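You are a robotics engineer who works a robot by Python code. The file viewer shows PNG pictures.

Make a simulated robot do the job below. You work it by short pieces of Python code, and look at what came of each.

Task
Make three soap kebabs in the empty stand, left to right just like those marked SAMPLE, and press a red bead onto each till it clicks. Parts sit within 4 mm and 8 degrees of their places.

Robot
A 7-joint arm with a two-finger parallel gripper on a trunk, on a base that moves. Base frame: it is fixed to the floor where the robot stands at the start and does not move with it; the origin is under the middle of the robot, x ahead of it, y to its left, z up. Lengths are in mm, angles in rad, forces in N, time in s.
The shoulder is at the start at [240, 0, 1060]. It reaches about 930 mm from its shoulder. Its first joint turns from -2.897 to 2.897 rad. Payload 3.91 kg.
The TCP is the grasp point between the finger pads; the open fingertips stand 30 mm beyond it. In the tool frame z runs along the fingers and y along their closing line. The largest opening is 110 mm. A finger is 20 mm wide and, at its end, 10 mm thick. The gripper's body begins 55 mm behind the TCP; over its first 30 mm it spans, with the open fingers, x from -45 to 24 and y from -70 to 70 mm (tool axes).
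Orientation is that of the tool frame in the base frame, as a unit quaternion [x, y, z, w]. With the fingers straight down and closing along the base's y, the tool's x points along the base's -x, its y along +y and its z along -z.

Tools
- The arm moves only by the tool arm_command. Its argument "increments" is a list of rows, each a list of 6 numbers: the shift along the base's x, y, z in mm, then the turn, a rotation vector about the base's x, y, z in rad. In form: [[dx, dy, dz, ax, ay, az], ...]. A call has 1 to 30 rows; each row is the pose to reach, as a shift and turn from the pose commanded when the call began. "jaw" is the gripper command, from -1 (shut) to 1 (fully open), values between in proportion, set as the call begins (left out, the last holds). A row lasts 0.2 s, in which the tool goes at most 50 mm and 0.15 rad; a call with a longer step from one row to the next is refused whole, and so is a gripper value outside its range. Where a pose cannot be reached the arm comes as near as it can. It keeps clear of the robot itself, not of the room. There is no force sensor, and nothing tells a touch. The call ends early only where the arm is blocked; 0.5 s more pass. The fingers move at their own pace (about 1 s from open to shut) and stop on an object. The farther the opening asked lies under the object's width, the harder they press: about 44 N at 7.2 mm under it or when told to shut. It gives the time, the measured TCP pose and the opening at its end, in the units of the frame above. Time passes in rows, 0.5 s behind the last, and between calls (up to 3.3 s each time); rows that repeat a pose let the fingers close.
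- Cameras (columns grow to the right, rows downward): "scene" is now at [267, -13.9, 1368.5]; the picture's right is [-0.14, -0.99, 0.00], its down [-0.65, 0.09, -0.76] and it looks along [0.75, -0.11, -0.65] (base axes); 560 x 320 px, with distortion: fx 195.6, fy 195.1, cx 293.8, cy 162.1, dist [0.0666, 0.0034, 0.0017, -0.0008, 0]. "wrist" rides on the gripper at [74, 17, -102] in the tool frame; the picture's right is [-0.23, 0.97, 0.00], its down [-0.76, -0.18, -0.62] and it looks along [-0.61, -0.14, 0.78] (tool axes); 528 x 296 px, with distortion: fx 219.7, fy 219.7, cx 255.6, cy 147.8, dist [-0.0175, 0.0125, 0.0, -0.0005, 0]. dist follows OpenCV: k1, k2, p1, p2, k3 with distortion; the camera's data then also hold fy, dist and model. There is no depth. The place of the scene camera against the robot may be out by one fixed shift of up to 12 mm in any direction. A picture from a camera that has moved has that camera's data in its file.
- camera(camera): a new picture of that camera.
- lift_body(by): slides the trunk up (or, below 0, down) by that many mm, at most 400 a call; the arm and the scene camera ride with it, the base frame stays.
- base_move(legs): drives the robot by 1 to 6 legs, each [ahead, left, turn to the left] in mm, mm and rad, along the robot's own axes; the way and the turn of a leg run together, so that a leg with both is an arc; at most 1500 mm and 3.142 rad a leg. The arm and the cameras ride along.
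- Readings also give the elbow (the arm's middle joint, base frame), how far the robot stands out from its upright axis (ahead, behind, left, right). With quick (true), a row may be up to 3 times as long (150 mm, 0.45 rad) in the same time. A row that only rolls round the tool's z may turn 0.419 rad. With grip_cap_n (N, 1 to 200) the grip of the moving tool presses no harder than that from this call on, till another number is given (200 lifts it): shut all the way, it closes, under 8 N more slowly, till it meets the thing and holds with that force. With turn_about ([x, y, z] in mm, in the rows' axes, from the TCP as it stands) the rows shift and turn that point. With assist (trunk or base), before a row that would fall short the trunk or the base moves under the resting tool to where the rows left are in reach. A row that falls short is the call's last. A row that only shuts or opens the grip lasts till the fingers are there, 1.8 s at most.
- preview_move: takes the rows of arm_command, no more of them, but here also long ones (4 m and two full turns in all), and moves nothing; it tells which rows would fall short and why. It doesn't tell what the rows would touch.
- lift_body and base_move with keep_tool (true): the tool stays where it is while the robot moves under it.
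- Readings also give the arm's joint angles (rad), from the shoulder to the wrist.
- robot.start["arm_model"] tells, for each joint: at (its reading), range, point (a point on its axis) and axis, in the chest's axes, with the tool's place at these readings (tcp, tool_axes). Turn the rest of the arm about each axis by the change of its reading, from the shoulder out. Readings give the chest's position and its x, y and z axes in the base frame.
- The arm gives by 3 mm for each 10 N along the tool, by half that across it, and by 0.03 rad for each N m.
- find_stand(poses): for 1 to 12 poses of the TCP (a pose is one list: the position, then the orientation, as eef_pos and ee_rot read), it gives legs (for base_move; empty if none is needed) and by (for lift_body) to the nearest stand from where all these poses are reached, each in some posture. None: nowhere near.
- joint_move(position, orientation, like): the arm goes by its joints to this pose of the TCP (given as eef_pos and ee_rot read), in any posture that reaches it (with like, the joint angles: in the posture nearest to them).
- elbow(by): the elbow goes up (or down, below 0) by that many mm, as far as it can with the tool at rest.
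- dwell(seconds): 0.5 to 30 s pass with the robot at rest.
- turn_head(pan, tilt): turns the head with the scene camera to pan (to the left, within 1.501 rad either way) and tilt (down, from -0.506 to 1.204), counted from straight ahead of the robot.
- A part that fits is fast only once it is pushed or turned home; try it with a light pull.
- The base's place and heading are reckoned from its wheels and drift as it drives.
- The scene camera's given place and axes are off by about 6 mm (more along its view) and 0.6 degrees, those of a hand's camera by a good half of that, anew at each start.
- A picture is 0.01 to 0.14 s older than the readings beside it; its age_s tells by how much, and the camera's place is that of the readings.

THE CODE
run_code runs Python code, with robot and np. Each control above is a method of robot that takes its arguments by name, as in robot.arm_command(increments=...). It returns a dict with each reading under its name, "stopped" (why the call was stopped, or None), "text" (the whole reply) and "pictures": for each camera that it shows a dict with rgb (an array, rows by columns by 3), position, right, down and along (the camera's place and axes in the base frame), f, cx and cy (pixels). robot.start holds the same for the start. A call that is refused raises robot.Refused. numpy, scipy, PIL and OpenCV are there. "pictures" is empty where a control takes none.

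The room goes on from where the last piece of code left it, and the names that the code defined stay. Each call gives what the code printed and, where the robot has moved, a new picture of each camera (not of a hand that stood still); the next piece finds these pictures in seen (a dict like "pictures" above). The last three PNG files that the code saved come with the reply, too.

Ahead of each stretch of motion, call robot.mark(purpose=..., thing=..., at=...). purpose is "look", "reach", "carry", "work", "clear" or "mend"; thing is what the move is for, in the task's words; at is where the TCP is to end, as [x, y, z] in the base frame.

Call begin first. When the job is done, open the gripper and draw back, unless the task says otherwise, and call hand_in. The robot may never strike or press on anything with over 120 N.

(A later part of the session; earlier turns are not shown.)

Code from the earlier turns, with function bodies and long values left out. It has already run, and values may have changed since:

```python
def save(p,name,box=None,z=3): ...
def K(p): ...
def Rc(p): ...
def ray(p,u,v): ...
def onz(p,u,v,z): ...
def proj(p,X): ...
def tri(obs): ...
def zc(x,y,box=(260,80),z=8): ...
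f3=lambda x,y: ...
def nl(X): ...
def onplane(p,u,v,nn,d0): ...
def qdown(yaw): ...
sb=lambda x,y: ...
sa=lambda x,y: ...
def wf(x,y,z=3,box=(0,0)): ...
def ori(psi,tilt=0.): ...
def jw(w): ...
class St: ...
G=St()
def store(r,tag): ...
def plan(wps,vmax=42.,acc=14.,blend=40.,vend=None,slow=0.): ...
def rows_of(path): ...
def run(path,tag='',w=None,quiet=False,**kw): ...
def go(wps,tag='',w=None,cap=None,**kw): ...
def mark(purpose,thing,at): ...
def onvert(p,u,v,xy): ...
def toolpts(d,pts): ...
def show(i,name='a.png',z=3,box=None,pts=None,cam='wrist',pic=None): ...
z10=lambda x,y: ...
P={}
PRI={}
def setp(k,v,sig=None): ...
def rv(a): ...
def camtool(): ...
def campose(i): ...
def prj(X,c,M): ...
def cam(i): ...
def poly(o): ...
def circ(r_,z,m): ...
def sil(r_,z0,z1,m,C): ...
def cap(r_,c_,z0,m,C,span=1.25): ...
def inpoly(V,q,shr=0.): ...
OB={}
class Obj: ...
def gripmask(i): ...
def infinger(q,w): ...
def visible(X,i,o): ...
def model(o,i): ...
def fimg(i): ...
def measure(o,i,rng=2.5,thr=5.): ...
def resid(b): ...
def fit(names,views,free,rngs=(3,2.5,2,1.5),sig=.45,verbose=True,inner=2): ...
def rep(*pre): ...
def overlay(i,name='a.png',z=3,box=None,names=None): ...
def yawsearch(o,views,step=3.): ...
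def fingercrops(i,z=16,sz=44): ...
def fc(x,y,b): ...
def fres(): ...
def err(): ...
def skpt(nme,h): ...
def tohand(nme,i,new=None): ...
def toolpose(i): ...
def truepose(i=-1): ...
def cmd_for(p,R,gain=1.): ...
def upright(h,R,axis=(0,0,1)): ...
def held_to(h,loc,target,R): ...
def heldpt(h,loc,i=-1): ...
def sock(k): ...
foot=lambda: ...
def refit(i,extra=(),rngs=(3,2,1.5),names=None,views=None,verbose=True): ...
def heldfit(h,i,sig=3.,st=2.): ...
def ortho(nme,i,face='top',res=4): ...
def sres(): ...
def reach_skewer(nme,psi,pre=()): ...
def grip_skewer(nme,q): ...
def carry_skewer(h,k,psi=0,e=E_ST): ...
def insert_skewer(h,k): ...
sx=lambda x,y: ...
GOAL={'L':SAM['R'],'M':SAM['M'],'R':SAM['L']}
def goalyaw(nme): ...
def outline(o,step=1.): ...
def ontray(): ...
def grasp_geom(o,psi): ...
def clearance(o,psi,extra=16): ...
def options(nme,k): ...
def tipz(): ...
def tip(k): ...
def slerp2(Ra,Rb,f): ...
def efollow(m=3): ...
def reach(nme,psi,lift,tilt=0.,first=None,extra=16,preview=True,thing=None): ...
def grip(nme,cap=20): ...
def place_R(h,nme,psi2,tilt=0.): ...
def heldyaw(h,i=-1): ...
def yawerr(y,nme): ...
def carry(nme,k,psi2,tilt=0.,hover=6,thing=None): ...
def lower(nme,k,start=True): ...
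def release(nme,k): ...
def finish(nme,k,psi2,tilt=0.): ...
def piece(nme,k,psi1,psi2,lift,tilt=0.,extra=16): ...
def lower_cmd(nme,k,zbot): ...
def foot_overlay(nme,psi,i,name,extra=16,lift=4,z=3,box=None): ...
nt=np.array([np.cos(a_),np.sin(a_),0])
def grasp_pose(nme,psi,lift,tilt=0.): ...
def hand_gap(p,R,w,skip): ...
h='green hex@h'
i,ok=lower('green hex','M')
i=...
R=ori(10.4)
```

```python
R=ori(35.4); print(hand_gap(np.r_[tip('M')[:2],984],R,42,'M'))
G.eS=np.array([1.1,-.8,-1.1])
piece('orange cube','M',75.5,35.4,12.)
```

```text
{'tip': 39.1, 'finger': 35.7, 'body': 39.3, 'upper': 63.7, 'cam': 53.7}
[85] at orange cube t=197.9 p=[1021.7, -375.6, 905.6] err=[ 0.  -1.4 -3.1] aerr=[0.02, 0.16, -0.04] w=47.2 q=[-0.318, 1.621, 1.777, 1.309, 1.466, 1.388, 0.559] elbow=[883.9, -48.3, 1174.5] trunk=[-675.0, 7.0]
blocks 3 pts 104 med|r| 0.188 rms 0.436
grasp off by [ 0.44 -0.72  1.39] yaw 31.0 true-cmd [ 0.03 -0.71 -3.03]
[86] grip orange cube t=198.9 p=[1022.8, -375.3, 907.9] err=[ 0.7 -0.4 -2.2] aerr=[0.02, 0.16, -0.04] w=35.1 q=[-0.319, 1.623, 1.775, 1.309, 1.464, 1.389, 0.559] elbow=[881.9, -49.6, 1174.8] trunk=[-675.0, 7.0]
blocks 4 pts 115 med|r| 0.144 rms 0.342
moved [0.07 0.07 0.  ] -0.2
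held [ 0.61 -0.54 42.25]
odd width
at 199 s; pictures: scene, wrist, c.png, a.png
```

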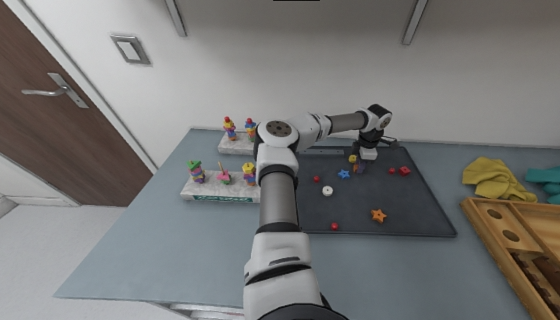

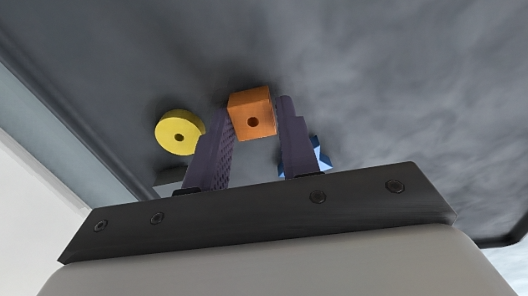

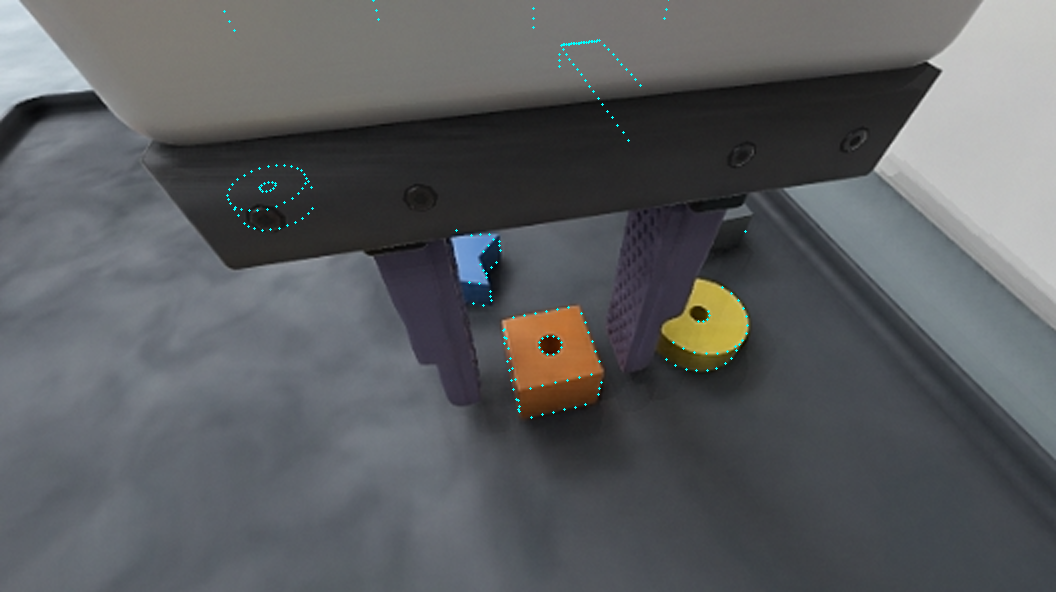

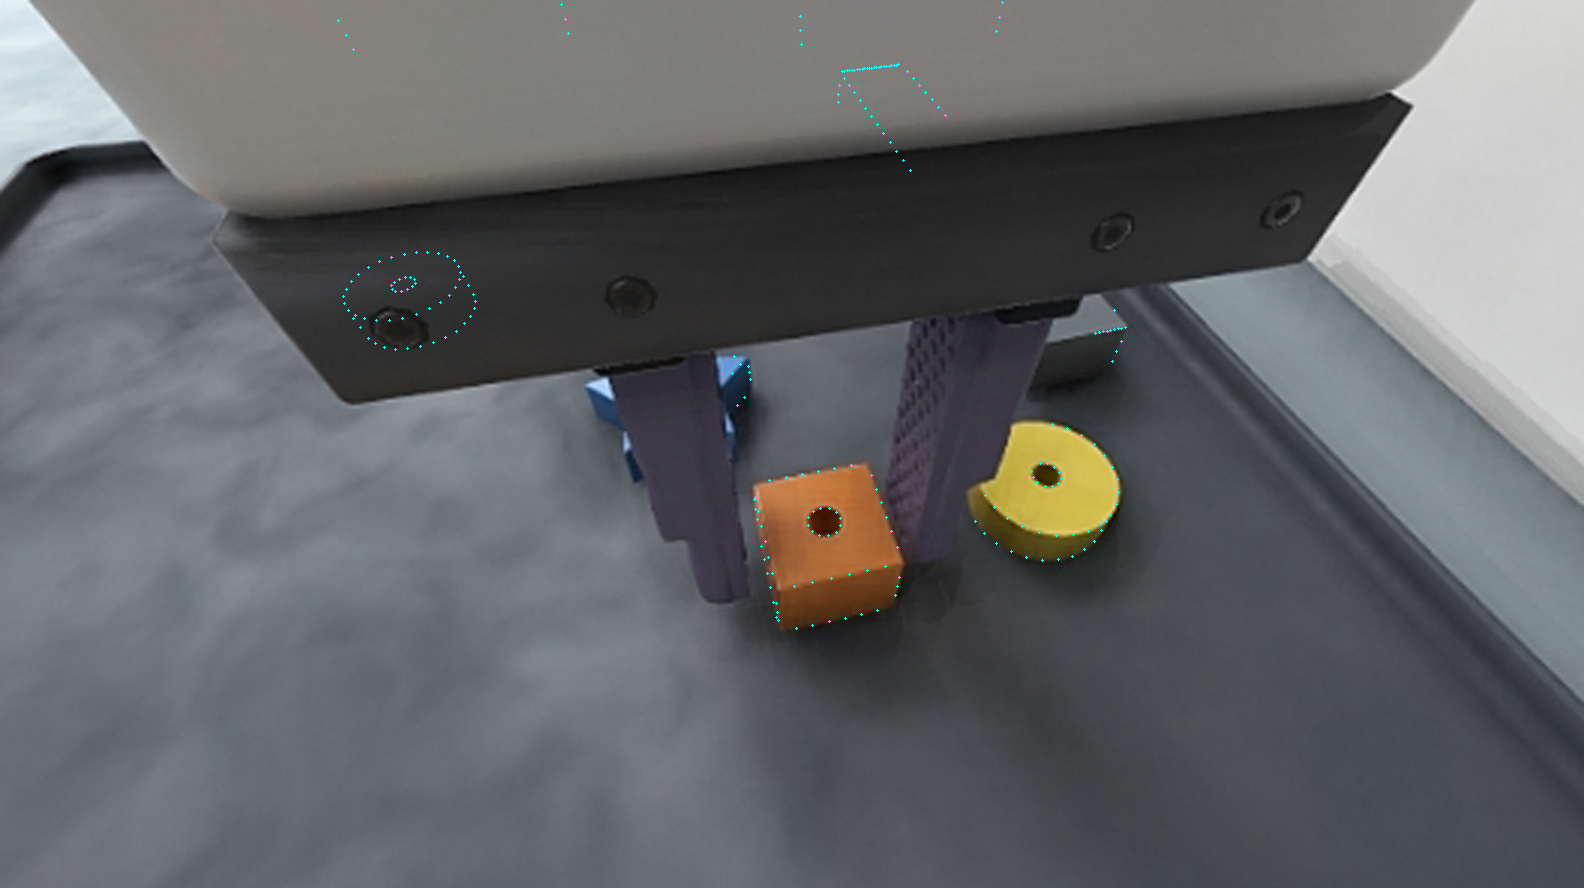

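```python
r=robot.dwell(seconds=0.5); print(r['width'],r['eef_pos'])
r['pictures']={c:robot.camera(camera=c)['pictures'][c] for c in ('wrist','scene')}; i=store(r,'settle')
show(i,'a.png',z=6,box=(190,110,380,230))
```

```text
27.6 [1022.8, -375.3, 907.9]
at 200 s; pictures: scene, wrist, a.png
```

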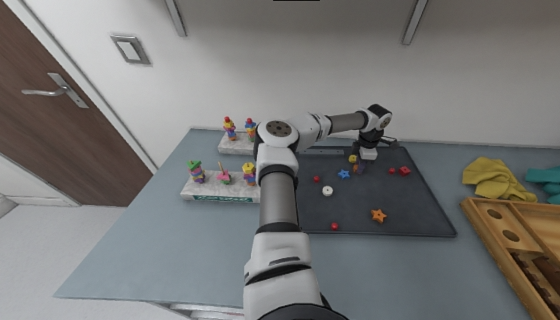

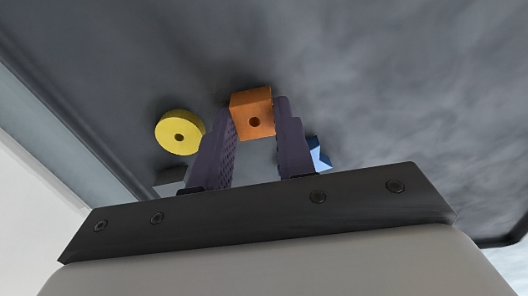

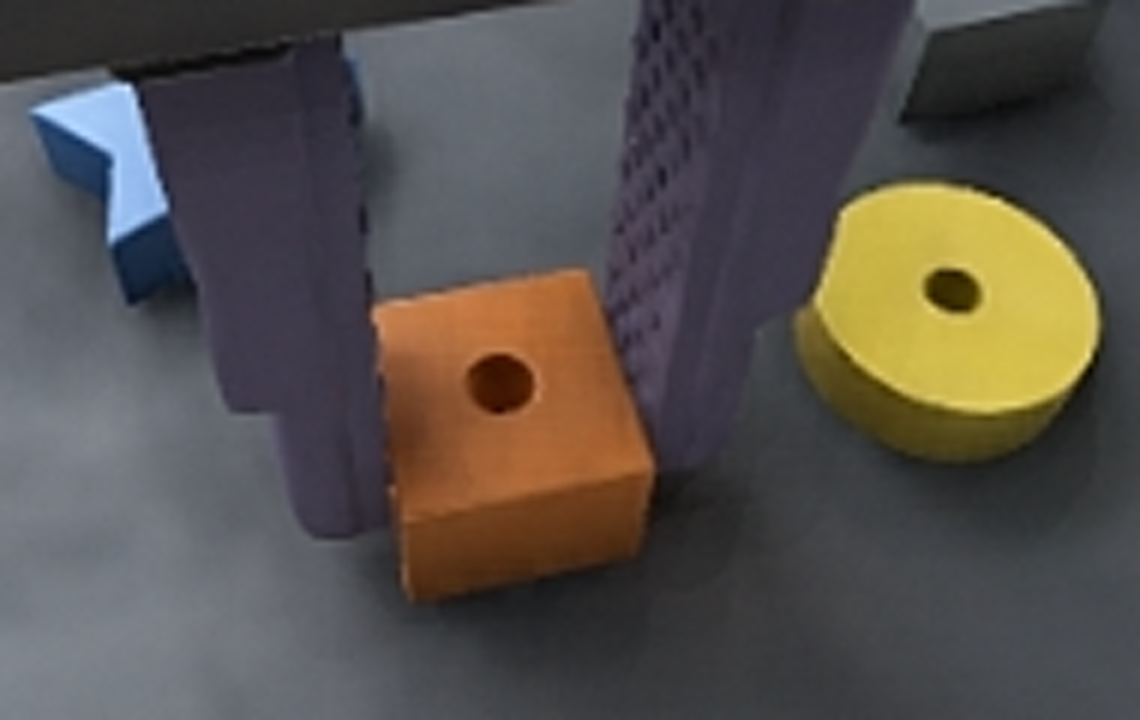

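```python
def settle(tag='settle'):
    r=robot.dwell(seconds=0.5); r['pictures']={c:robot.camera(camera=c)['pictures'][c] for c in ('wrist','scene')}; print('width',r['width']); return store(r,tag)
WD={'cube':28,'disc':36,'hex':33,'tri':39,'star':43,'bead':18.5}
def grip(nme,cap=20):
    o=OB[nme]; i0=len(G.log)-1; p0=o.pose()[0]; y0=P[nme+'.yaw']
    i=run([(G.p+G.corr,G.R)]*2,'grip '+nme,w=0,grip_cap_n=cap)
    if G.log[i]['w']>WD[o.kind]+1: i=settle()
    o.views[1]=i0
    t=Obj(nme+'#',o.kind,p0,y0,views=(i,9999),zf=['tray.z'])
    refit(i,[nme+'#'],rngs=(4,2.5,1.5)); print('moved',t.pose()[0]-p0,round(P[nme+'#.yaw']-y0,1))
    h=tohand(nme+'#',i,nme+'@h'); G.lastw=G.log[i]['w']; print('held',h.pose()[0]); return i
nme='orange cube'; del OB[nme+'@h']; OB[nme+'#'].views=[i,9999]
refit(i,[nme+'#']); h=tohand(nme+'#',i,nme+'@h'); G.lastw=27.6; print(h.pose()[0])
def after_grip(nme,k,psi2,tilt=0.):
    i=carry(nme,k,psi2,tilt)
    if i is None: return False
    overlay(i,'a.png',z=2)
    d=heldpt(nme+'@h',(0,0,0))-tip(k); b_=measure(OB[nme+'@h'],i,2.)
    if np.hypot(*d[:2])>3 or d[2]<2.5 or np.median(np.abs(resid(b_)))>.45: print('check hover'); return False
    i,ok=lower(nme,k)
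    if ok: i=release(nme,k)
    overlay(i,'b.png',z=2); return ok
after_grip(nme,'M',35.4)
```

```text
blocks 4 pts 110 med|r| 0.171 rms 0.276
[ 0.44  0.52 42.23]
heading 36.1
[88] hover orange cube t=203.4 p=[1029.8, 120.9, 1052.4] err=[-1.  -2.2 -2.4] aerr=[0.05, 0.05, 0.21] w=27.6 q=[-1.414, 1.756, 1.497, 1.663, 1.381, 1.63, 1.955] elbow=[708.1, 278.5, 1230.2] trunk=[-675.0, 7.0]
blocks 29 pts 659 med|r| 0.188 rms 0.361
slip [-0.15 -0.12  0.22] hole - tip [-1.14 -1.19  4.85] axis [ 0.09 -0.02] yaw err 1.0 true-cmd [-0.18 -2.08 -2.04]
underside to 942.9 gap 0.4
[89] lower orange cube t=205.5 p=[1030.8, 121.7, 987.1] err=[-0.5 -1.8  0.3] aerr=[0.04, 0.26, 0.17] w=27.6 q=[-1.415, 1.672, 1.59, 1.691, 1.473, 1.545, 1.962] elbow=[711.0, 283.4, 1198.3] trunk=[-675.0, 7.0]
blocks 23 pts 404 med|r| 0.243 rms 0.451
underside at [ -0.38   0.26 943.6 ] true-cmd [ 0.17 -0.98 -0.8 ] held resid 0.25
[90] open orange cube t=206.2 p=[1030.8, 121.6, 987.0] err=[-0.5 -1.9  0.2] aerr=[0.04, 0.26, 0.17] w=39.5 q=[-1.415, 1.672, 1.59, 1.691, 1.473, 1.545, 1.962] elbow=[711.0, 283.4, 1198.3] trunk=[-675.0, 7.0]
blocks 21 pts 384 med|r| 0.251 rms 0.47
rests at [  0.02   0.08 942.38] expected z 942.5 yaw err -0.4
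at 206 s; pictures: scene, wrist, a.png, b.png
```

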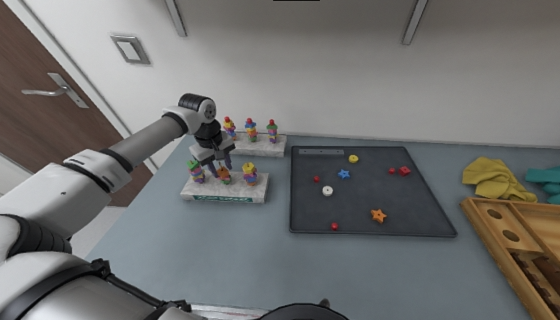

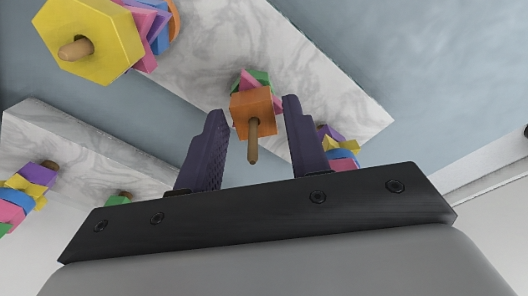

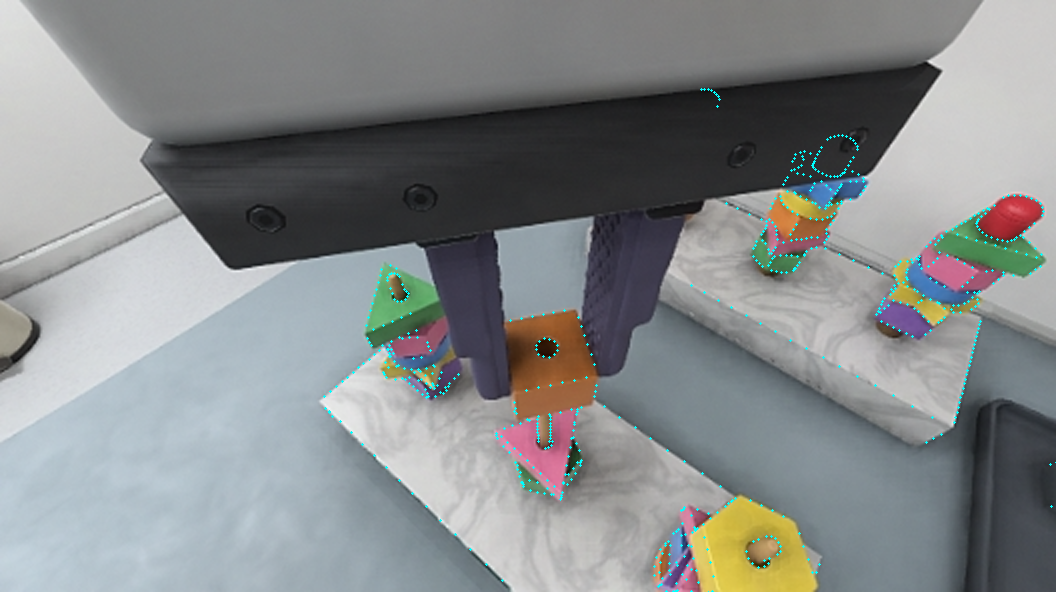

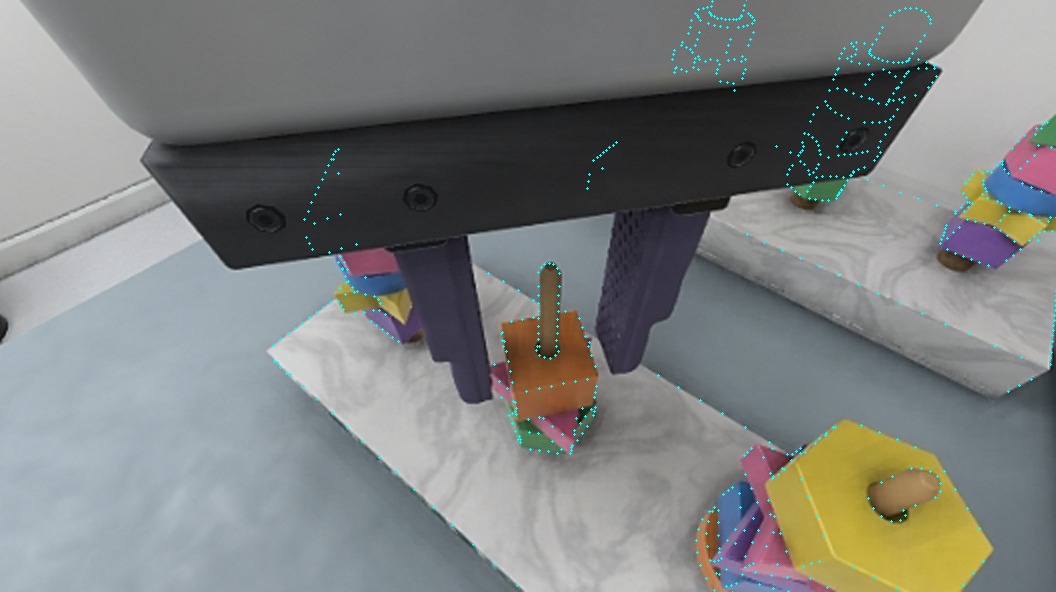

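```python
print([tuple(float(v) for v in t) for t in options('yellow disc','M')][4:10])
piece('yellow disc','M',28,28,4.0)
```

```text
[(0.0, 10.0, 10.3, 35.6), (10.0, 10.0, 15.8, 35.7), (20.0, 20.0, 20.5, 35.7), (30.0, 30.0, 24.2, 35.6), (40.0, 40.0, 26.9, 35.7), (50.0, 50.0, 28.4, 35.7)]
[91] at yellow disc t=210.3 p=[1082.7, -385.4, 901.4] err=[ 1.1 -2.7 -0. ] aerr=[0.08, 0.14, 0.24] w=51.1 q=[-0.202, 1.55, 1.716, 0.974, 1.504, 1.443, 1.59] elbow=[878.3, -92.0, 1148.4] trunk=[-675.0, 7.0]
blocks 4 pts 135 med|r| 0.177 rms 0.295
grasp off by [-0.09  0.14 -1.54] yaw 0.0 true-cmd [ 0.43 -1.52 -0.79]
[92] grip yellow disc t=211.2 p=[1082.7, -383.6, 900.3] err=[ 1.2 -1.1  0.4] aerr=[0.08, 0.14, 0.24] w=39.6 q=[-0.204, 1.548, 1.717, 0.976, 1.504, 1.442, 1.59] elbow=[878.9, -90.3, 1148.0] trunk=[-675.0, 7.0]
width 35.2
blocks 4 pts 115 med|r| 0.189 rms 0.353
moved [-0.32  0.49  0.  ] 0.0
held [ 0.26  0.28 34.08]
[94] hover yellow disc t=215.4 p=[1033.2, 123.2, 1046.7] err=[ 2.  -0.6 -0.4] aerr=[-0.04, -0.09, 0.24] w=35.2 q=[-1.41, 1.731, 1.491, 1.656, 1.403, 1.641, 2.1] elbow=[707.6, 279.6, 1220.9] trunk=[-675.0, 7.0]
blocks 29 pts 669 med|r| 0.197 rms 0.376
slip [-0.   -0.01 -0.02] hole - tip [1.16 0.57 6.81] axis [ 0.02 -0.09] yaw err 0.0 true-cmd [ 1.56 -0.9  -0.78]
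underside to 964.9 gap 0.4
[95] lower yellow disc t=217.2 p=[1030.6, 122.9, 998.9] err=[ 0.3 -0.2 -0.9] aerr=[0.05, -0.07, 0.24] w=35.2 q=[-1.419, 1.674, 1.553, 1.689, 1.466, 1.58, 2.087] elbow=[708.0, 286.4, 1199.4] trunk=[-675.0, 7.0]
blocks 24 pts 552 med|r| 0.217 rms 0.43
underside at [ -0.94   0.31 964.99] true-cmd [ 0.37 -0.41 -0.78] held resid 0.09
[96] open yellow disc t=217.9 p=[1030.9, 122.7, 998.9] err=[ 0.6 -0.4 -0.9] aerr=[0.05, -0.07, 0.24] w=46.8 q=[-1.419, 1.674, 1.553, 1.688, 1.466, 1.58, 2.087] elbow=[707.8, 285.5, 1198.5] trunk=[-675.0, 7.0]
blocks 24 pts 545 med|r| 0.215 rms 0.419
rests at [ -0.57   0.05 964.61] expected z 964.5 yaw err 0.0
at 218 s; pictures: scene, wrist, c.png, a.png, b.png
```

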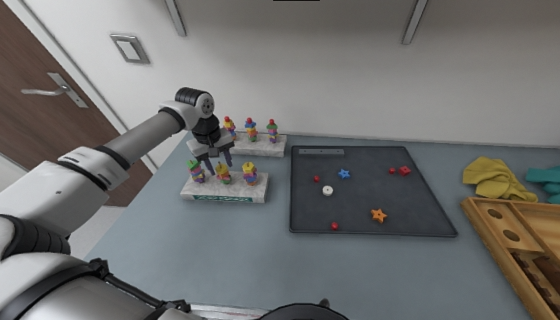

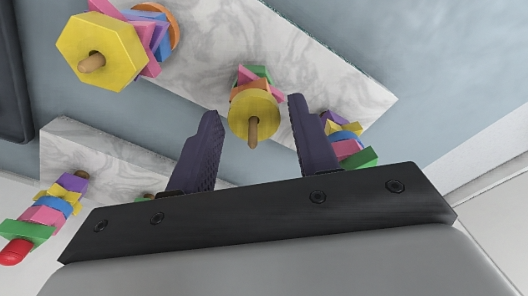

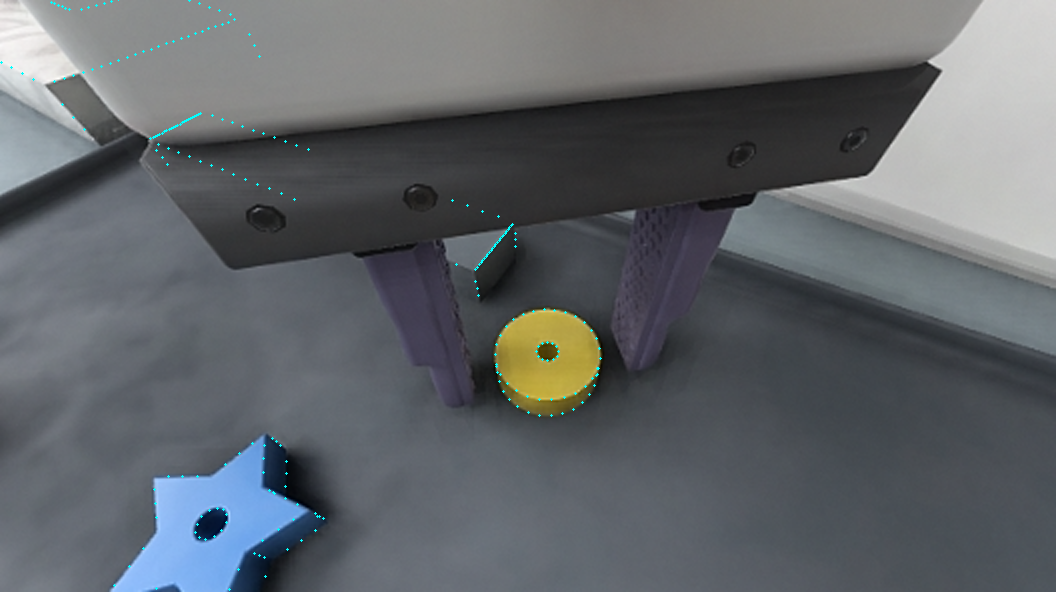

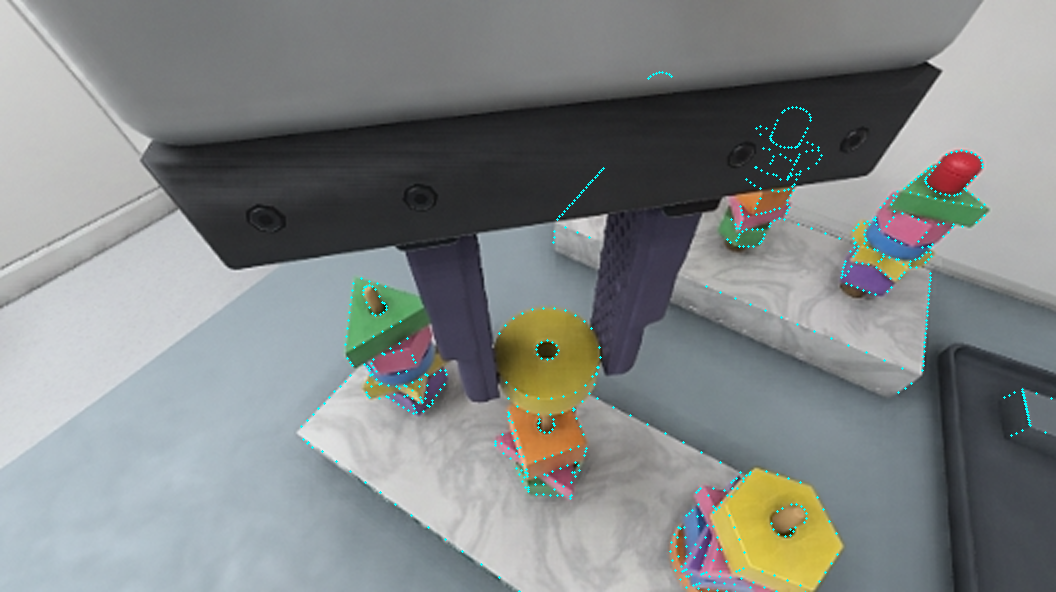

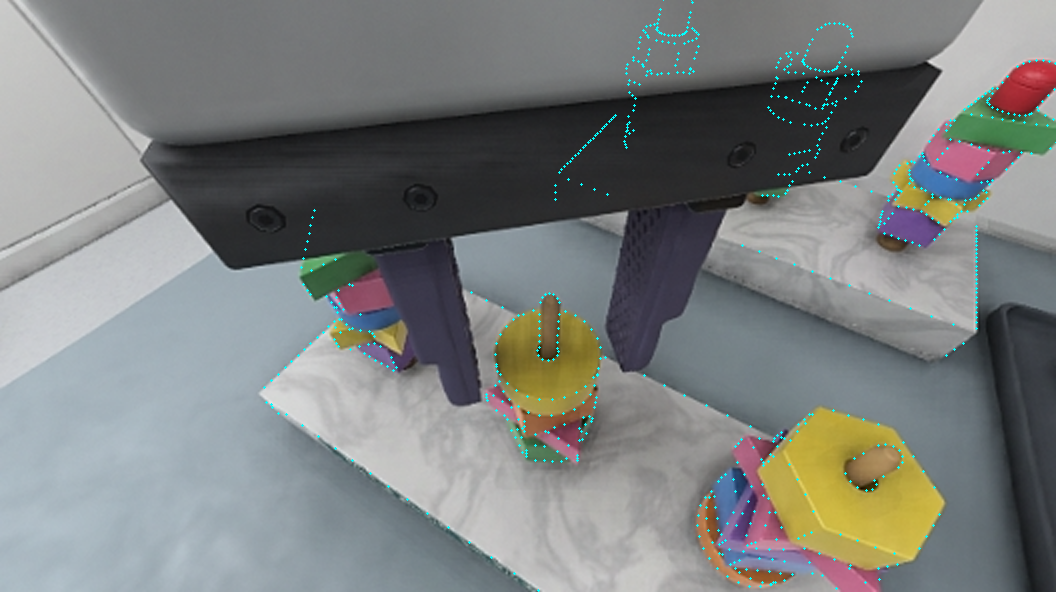

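```python
def grip(nme,cap=20):
    o=OB[nme]; i0=len(G.log)-1; p0=o.pose()[0]; y0=P[nme+'.yaw']
    i=run([(G.p+G.corr,G.R)]*4,'grip '+nme,w=0,grip_cap_n=cap)
    if G.log[i]['w']>WD[o.kind]+1: i=settle()
    o.views[1]=i0
    t=Obj(nme+'#',o.kind,p0,y0,views=(i,9999),zf=['tray.z'])
    refit(i,[nme+'#'],rngs=(4,2.5,1.5)); print('moved',t.pose()[0]-p0,round(P[nme+'#.yaw']-y0,1))
    h=tohand(nme+'#',i,nme+'@h'); G.lastw=G.log[i]['w']; print('held',h.pose()[0]); return i
op=options('blue star','M'); print([tuple(float(v) for v in t) for t in op])
piece('blue star','M',22.9,31.1,4.2)
```

```text
[(-13.1, 67.1, 55.5, 42.3), (22.9, 31.1, 49.3, 42.3), (58.9, 67.1, 43.7, 42.3), (94.9, 31.1, 56.0, 42.3)]
[97] at blue star t=221.7 p=[1008.5, -315.3, 899.8] err=[ 0.7 -0.4 -1. ] aerr=[-0.14, 0.09, -0.17] w=58.1 q=[-0.508, 1.581, 1.73, 1.525, 1.55, 1.41, 1.44] elbow=[882.1, 19.3, 1160.4] trunk=[-675.0, 7.0]
blocks 3 pts 155 med|r| 0.164 rms 0.369
grasp off by [-0.15 -1.73  0.65] yaw 4.8 true-cmd [ 0.57  0.4  -2.22]
[98] grip blue star t=223.0 p=[1010.1, -317.7, 900.4] err=[ 2.5 -1.  -1.1] aerr=[-0.14, 0.09, -0.17] w=42.6 q=[-0.501, 1.583, 1.728, 1.517, 1.546, 1.412, 1.44] elbow=[880.9, 15.2, 1162.1] trunk=[-675.0, 7.0]
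blocks 3 pts 149 med|r| 0.191 rms 0.291
moved [ 0.29 -0.55  0.  ] 0.9
held [ 0.07  3.78 34.8 ]
heading 30.1
[99] hover blue star t=226.3 p=[1034.0, 119.2, 1046.2] err=[ 1.8 -1.4 -1.3] aerr=[0.15, -0.11, -0.13] w=42.3 q=[-1.407, 1.735, 1.487, 1.658, 1.4, 1.637, 2.063] elbow=[709.8, 281.5, 1220.1] trunk=[-675.0, 7.0]
blocks 29 pts 660 med|r| 0.17 rms 0.366
slip [-0.15 -0.01  0.07] hole - tip [0.95 0.51 5.97] axis [-0.05 -0.02] yaw err -0.3 true-cmd [ 1.69 -0.84 -1.14]
underside to 976.9 gap 0.4
[100] lower blue star t=227.8 p=[1031.9, 118.5, 1011.4] err=[ 0.3 -1.4 -1.4] aerr=[0.17, -0.15, 0.15] w=42.3 q=[-1.412, 1.693, 1.536, 1.684, 1.445, 1.59, 2.044] elbow=[709.1, 282.4, 1205.1] trunk=[-675.0, 7.0]
blocks 26 pts 561 med|r| 0.208 rms 0.421
underside at [ -0.54  -0.18 976.5 ] true-cmd [ 0.81 -0.82 -1.45] held resid 0.21
[101] open blue star t=228.5 p=[1031.7, 118.5, 1011.4] err=[ 0.1 -1.4 -1.4] aerr=[0.17, -0.15, 0.15] w=54.9 q=[-1.414, 1.693, 1.536, 1.684, 1.445, 1.59, 2.044] elbow=[708.9, 283.7, 1206.0] trunk=[-675.0, 7.0]
blocks 24 pts 524 med|r| 0.198 rms 0.398
rests at [ -0.34  -0.12 976.32] expected z 976.5 yaw err 0.1
at 229 s; pictures: scene, wrist, c.png, a.png, b.png
```

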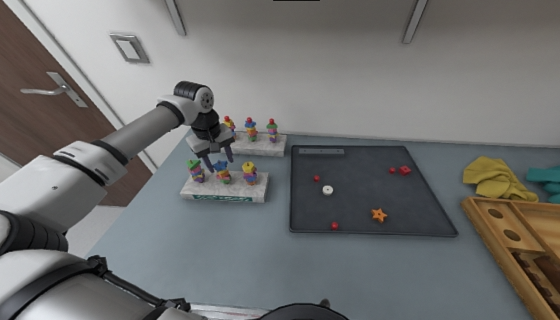

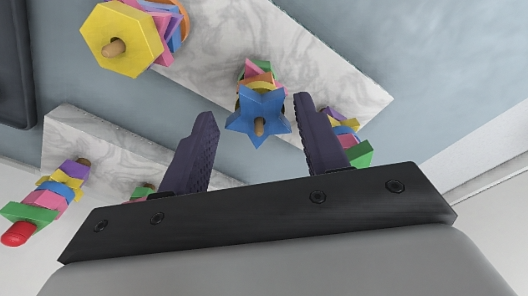

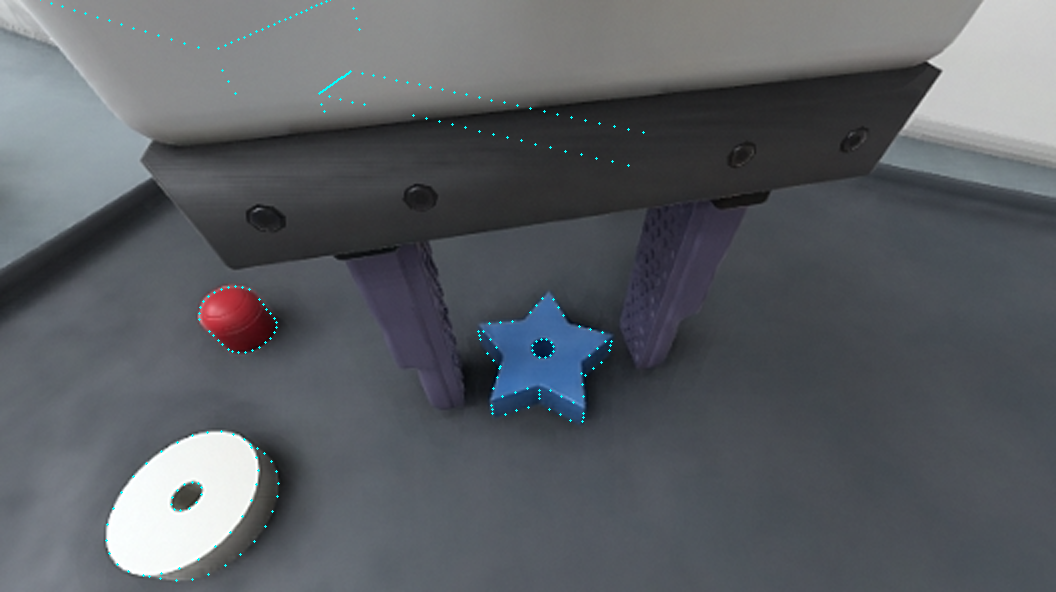

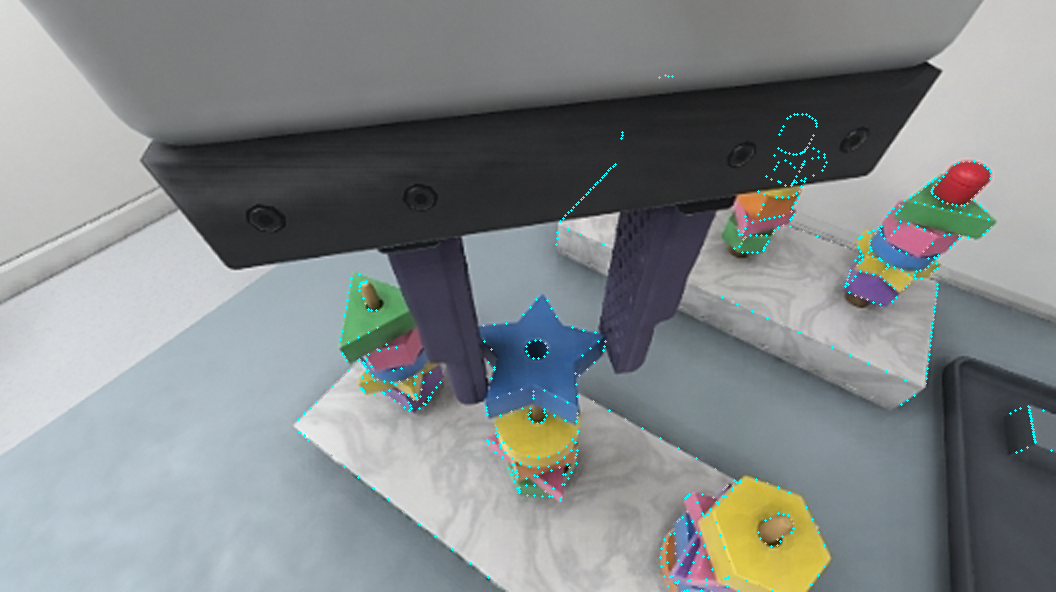

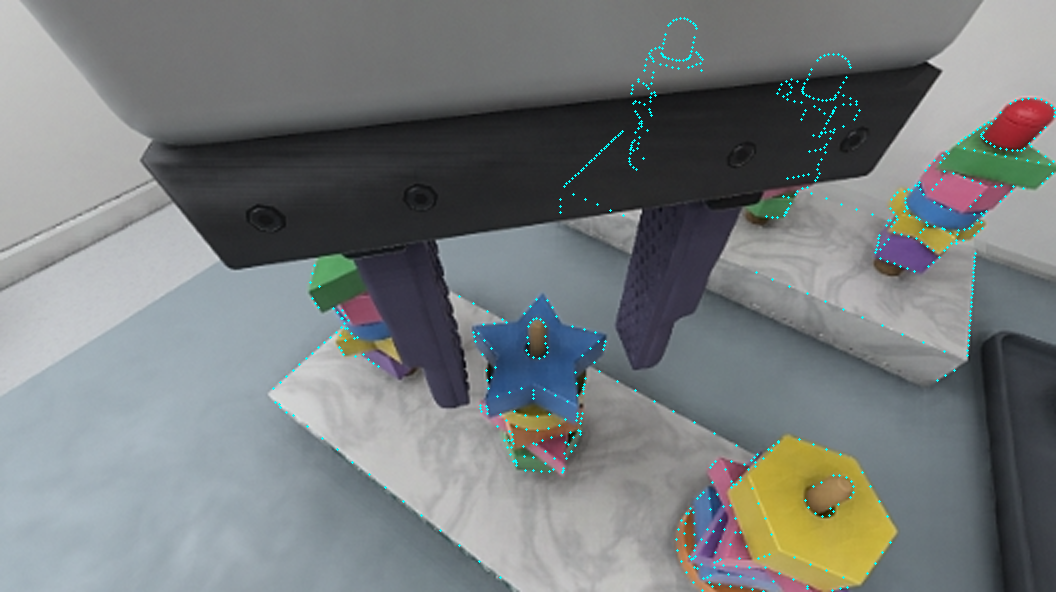

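```python
bn=['beadA','beadB','beadC','S beadL','S beadM','S beadR']
fit(bn,[1,2,3,13,24,35,45,57,60,67,94,97,99],lambda k:k.startswith(('bead','sb.z')),rngs=(2,1.5)); rep('bead','sb')
obs=[(35,wf(560,682,3)),(0,wf(700,657,3)),(65,wf(450,530,2)),(80,wf(600,530,2))]
for i_,q in obs: print(i_,[round(float(onz(cam(i_),*q,z)@nt),1) for z in (872,876.6)])
print('beadC',OB['beadC'].pose()[0]@nt)
for b in 'ABC': print(b,[(float(t[0]),float(t[2])) for t in options('bead'+b,'M')])
i=reach('beadA',25,4.0,thing='red bead')
overlay(i,'a.png',z=6,box=(190,110,370,240))
foot_overlay('beadC',-11.7,35,'b.png',z=7,box=(110,150,270,260),extra=14,lift=11.5)
```

```text
blocks 19 pts 565 med|r| 0.191 rms 0.358
beadA.x=1002.96±0.08; beadA.y=-201.52±0.08; bead.R=9.24±0.04; bead.h=14.40±0.26; bead.d=5.82±0.35; beadB.x=987.90±0.11; beadB.y=-500.43±0.11; beadC.x=811.14±0.15; beadC.y=-203.91±0.14; sb.z=1.44±0.08
35 [820.3, 819.2]
0 [819.5, 817.5]
65 [818.1, 817.9]
80 [815.1, 814.4]
beadC 835.6495700539716
A [(-40.0, 14.3), (-30.0, 16.3), (-20.0, 19.7), (-10.0, 24.2), (0.0, 29.1), (10.0, 32.5), (20.0, 34.1), (30.0, 33.8), (40.0, 31.6), (50.0, 27.5), (60.0, 22.6), (70.0, 18.5), (80.0, 15.5), (90.0, 14.0)]
B [(-40.0, 0.0), (-30.0, 0.0), (-20.0, 0.0), (-10.0, 0.0), (0.0, 0.0), (10.0, 0.0), (20.0, 0.0), (30.0, 3.1), (40.0, 6.8), (50.0, 9.9), (60.0, 12.5), (70.0, 14.3), (80.0, 15.3), (90.0, 15.5)]
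C [(-40.0, 0.0), (-30.0, 0.0), (-20.0, 0.0), (-10.0, 0.0), (0.0, 0.0), (10.0, 0.0), (20.0, 0.0), (30.0, 0.0), (40.0, 0.0), (50.0, 0.0), (60.0, 0.0), (70.0, 0.0), (80.0, 0.0), (90.0, 0.0)]
[102] at beadA t=231.6 p=[1001.9, -202.9, 899.2] err=[-0.6 -1.8 -1.8] aerr=[-0.02, 0.11, -0.18] w=51.1 q=[-0.801, 1.599, 1.733, 1.751, 1.571, 1.408, 1.47] elbow=[853.7, 122.9, 1165.8] trunk=[-675.0, 7.0]
blocks 4 pts 112 med|r| 0.109 rms 0.218
grasp off by [ 0.7   0.46 -0.21] yaw 0.0 true-cmd [-0.14 -1.12 -1.68]
at 232 s; pictures: scene, wrist, a.png, b.png
```

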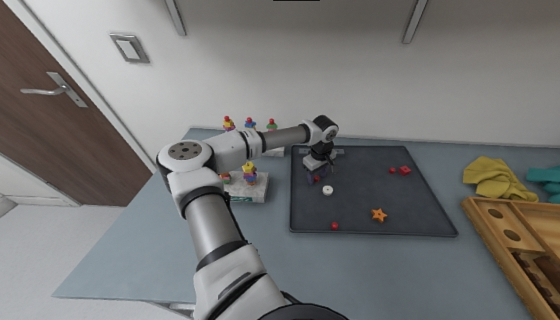

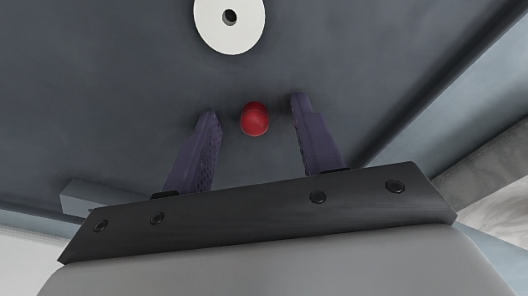

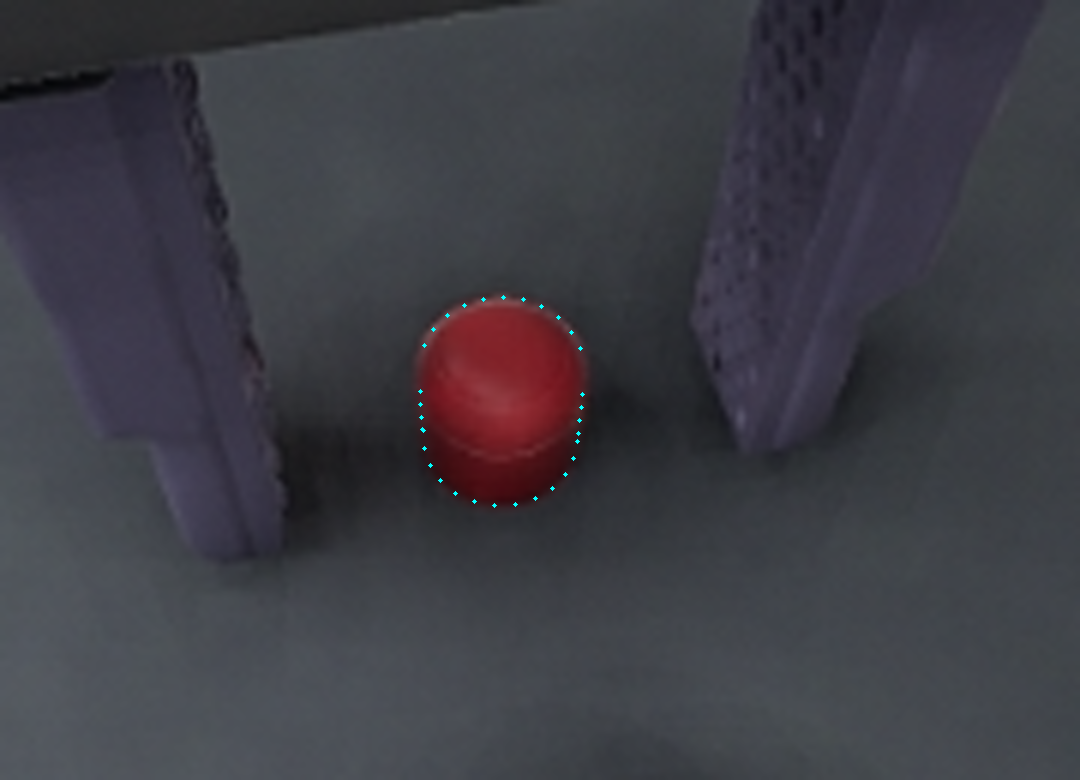

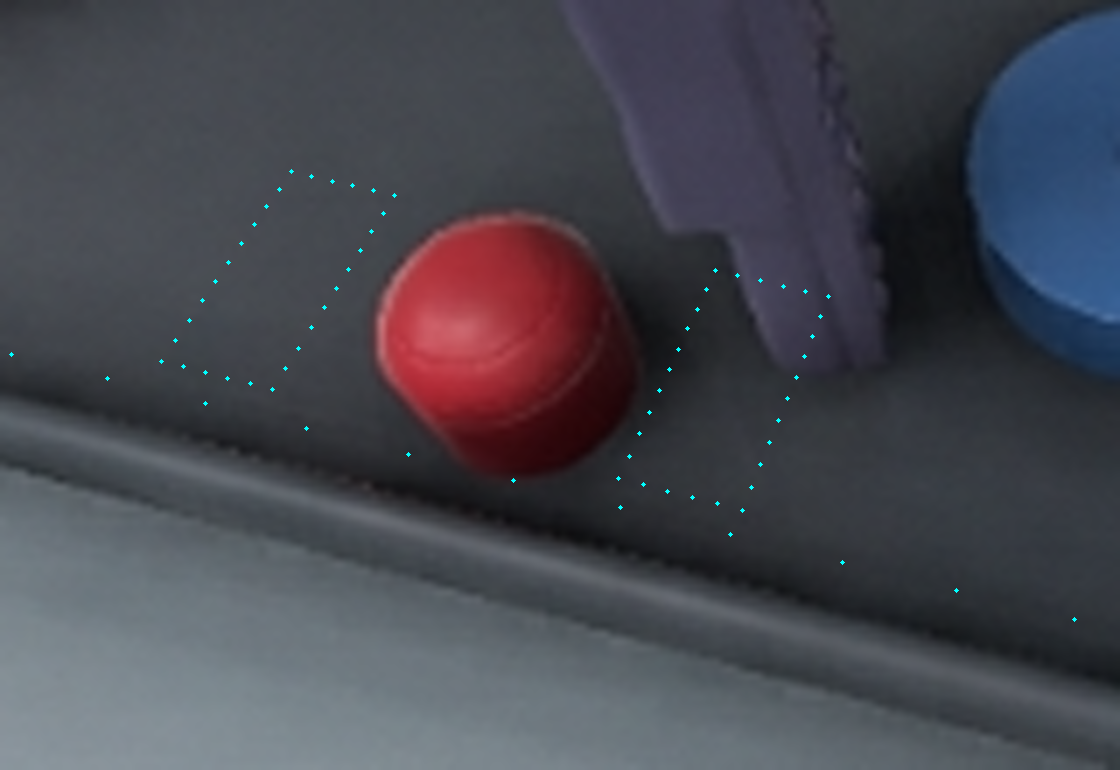

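```python
i=grip('beadA',cap=44)
overlay(i,'b.png',z=8,box=(210,120,340,230))
G.eS=np.array([.9,-.4,-1.1])
i=carry('beadA','L',25,hover=5,thing='red bead')
overlay(i,'a.png')
```

```text
[103] grip beadA t=233.1 p=[1004.3, -200.4, 900.0] err=[ 1.1  0.2 -0.8] aerr=[-0.02, 0.11, -0.18] w=17.1 q=[-0.803, 1.597, 1.733, 1.747, 1.571, 1.407, 1.475] elbow=[851.7, 122.4, 1163.0] trunk=[-675.0, 7.0]
blocks 4 pts 99 med|r| 0.111 rms 0.273
moved [-0.91  0.52  0.  ] 0.0
held [ 1.27  0.49 34.06]
[104] hover beadA t=236.4 p=[1055.8, 209.4, 1043.0] err=[ 1.6 -0.2 -2.7] aerr=[-0.18, 0.06, -0.29] w=17.1 q=[-1.431, 1.71, 1.504, 1.44, 1.44, 1.658, 2.398] elbow=[704.3, 284.7, 1216.8] trunk=[-675.0, 7.0]
blocks 26 pts 563 med|r| 0.209 rms 0.428
slip [-0.09  0.09 -0.07] hole - tip [0.2  0.27 4.07] axis [0.12 0.22] yaw err 0.0 true-cmd [ 1.07 -0.16 -2.1 ]
at 236 s; pictures: scene, wrist, b.png, a.png
```

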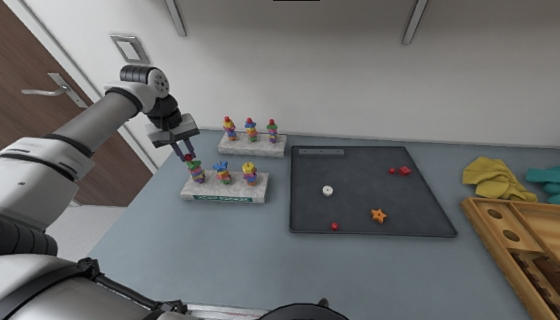

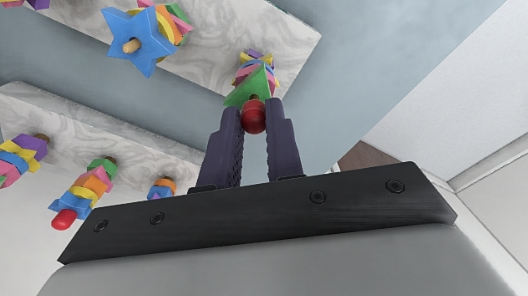

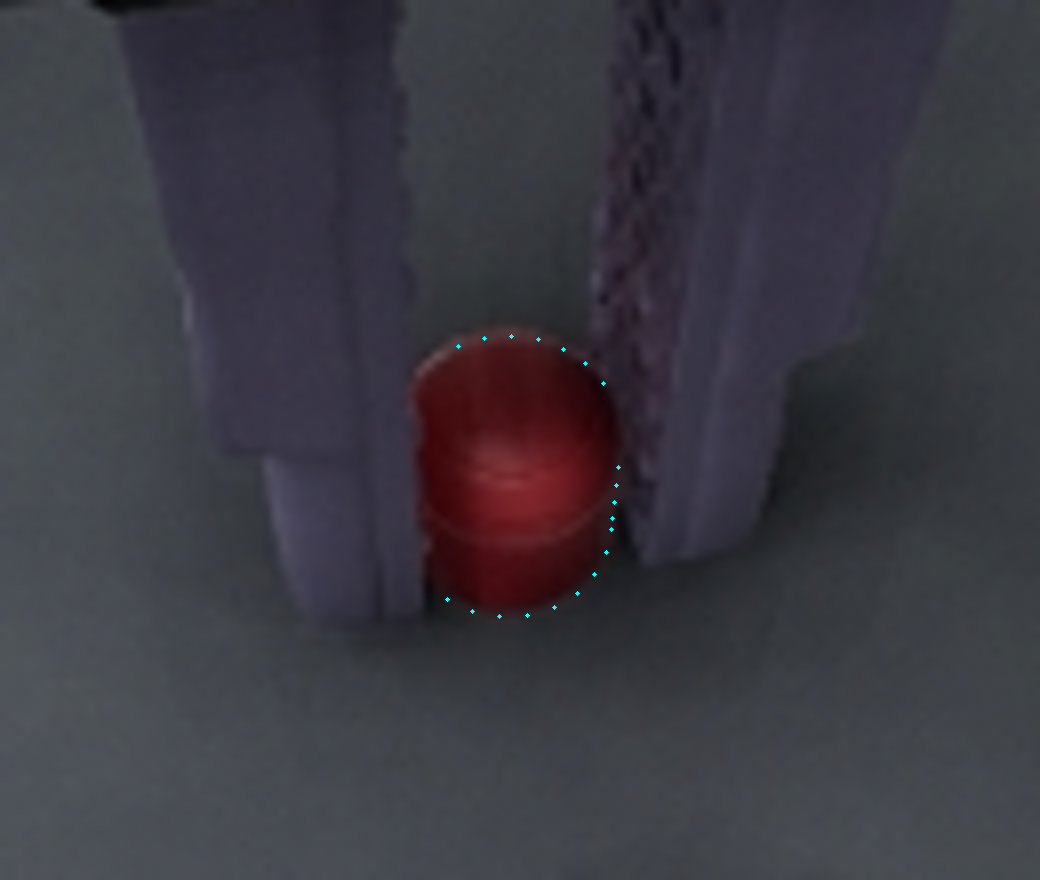

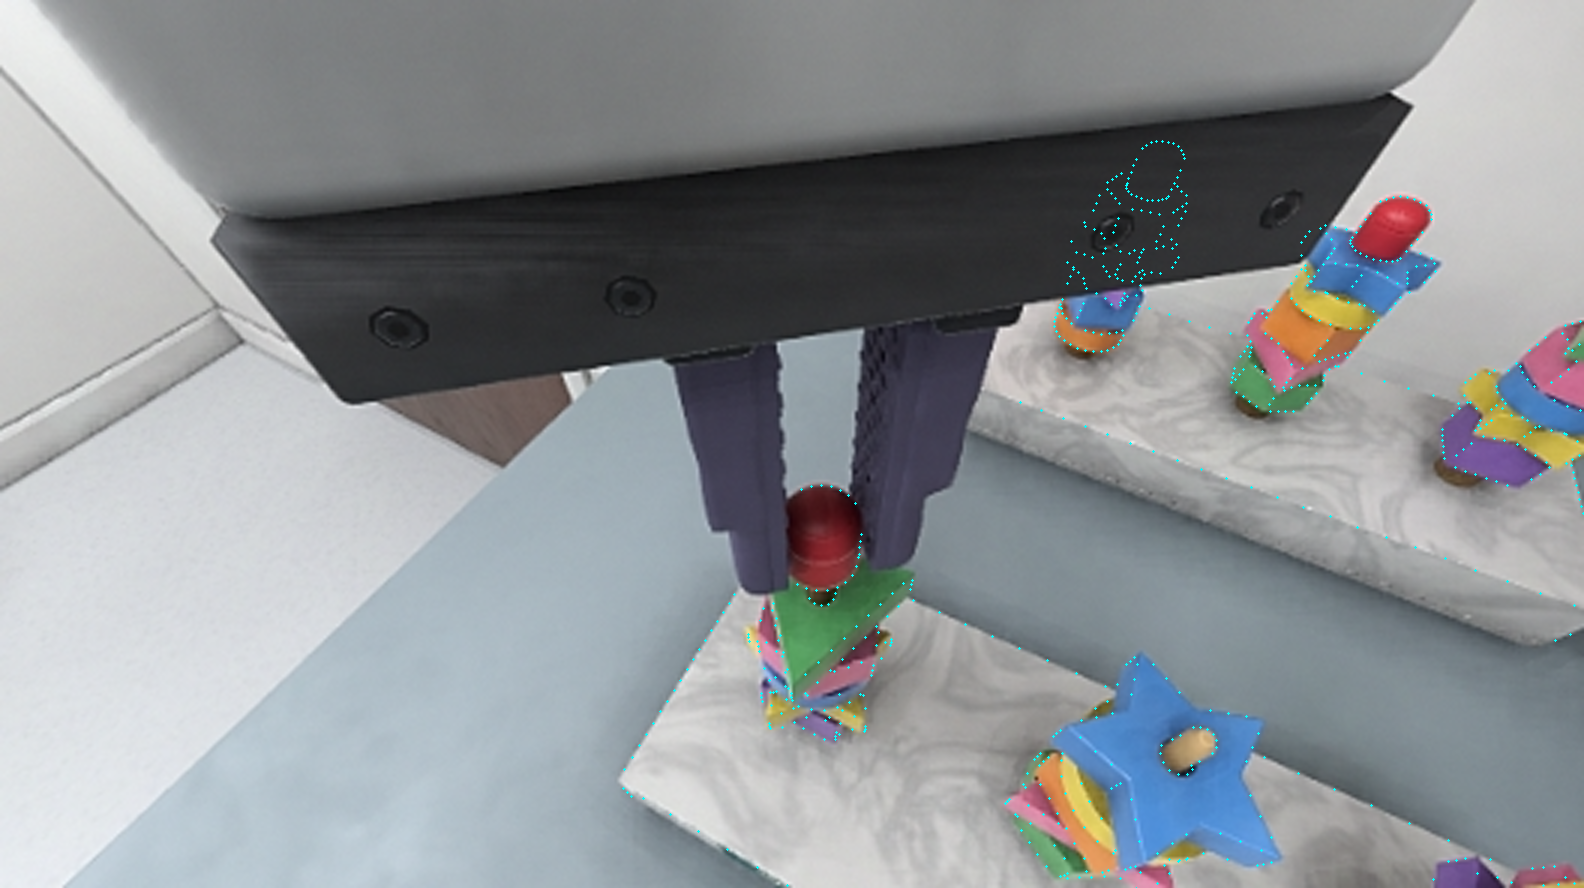

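```python
h='beadA@h'
for k_ in 'xy': PRI[f'{h}.{k_}']=(P[f'{h}.{k_}'],2.)
for k_ in ('ta','tb'): PRI[f'{h}.{k_}']=(0,.3)
PRI[h+'.z']=(34.06,.1)
fit([h],[104],lambda k:k.startswith(h),rngs=(2,1.5)); rep(h)
print('hole - tip',heldpt(h,(0,0,0))-tip('L'))
overlay(104,'a.png',z=16,box=(245,150,305,215))
```

```text
blocks 1 pts 20 med|r| 0.237 rms 0.367
beadA@h.x=1.10±0.18; beadA@h.y=0.59±0.20; beadA@h.z=34.06±0.10; beadA@h.ta=-0.01±0.30; beadA@h.tb=0.02±0.30
hole - tip [0.26 0.31 4.  ]
at 236 s; pictures: a.png
```

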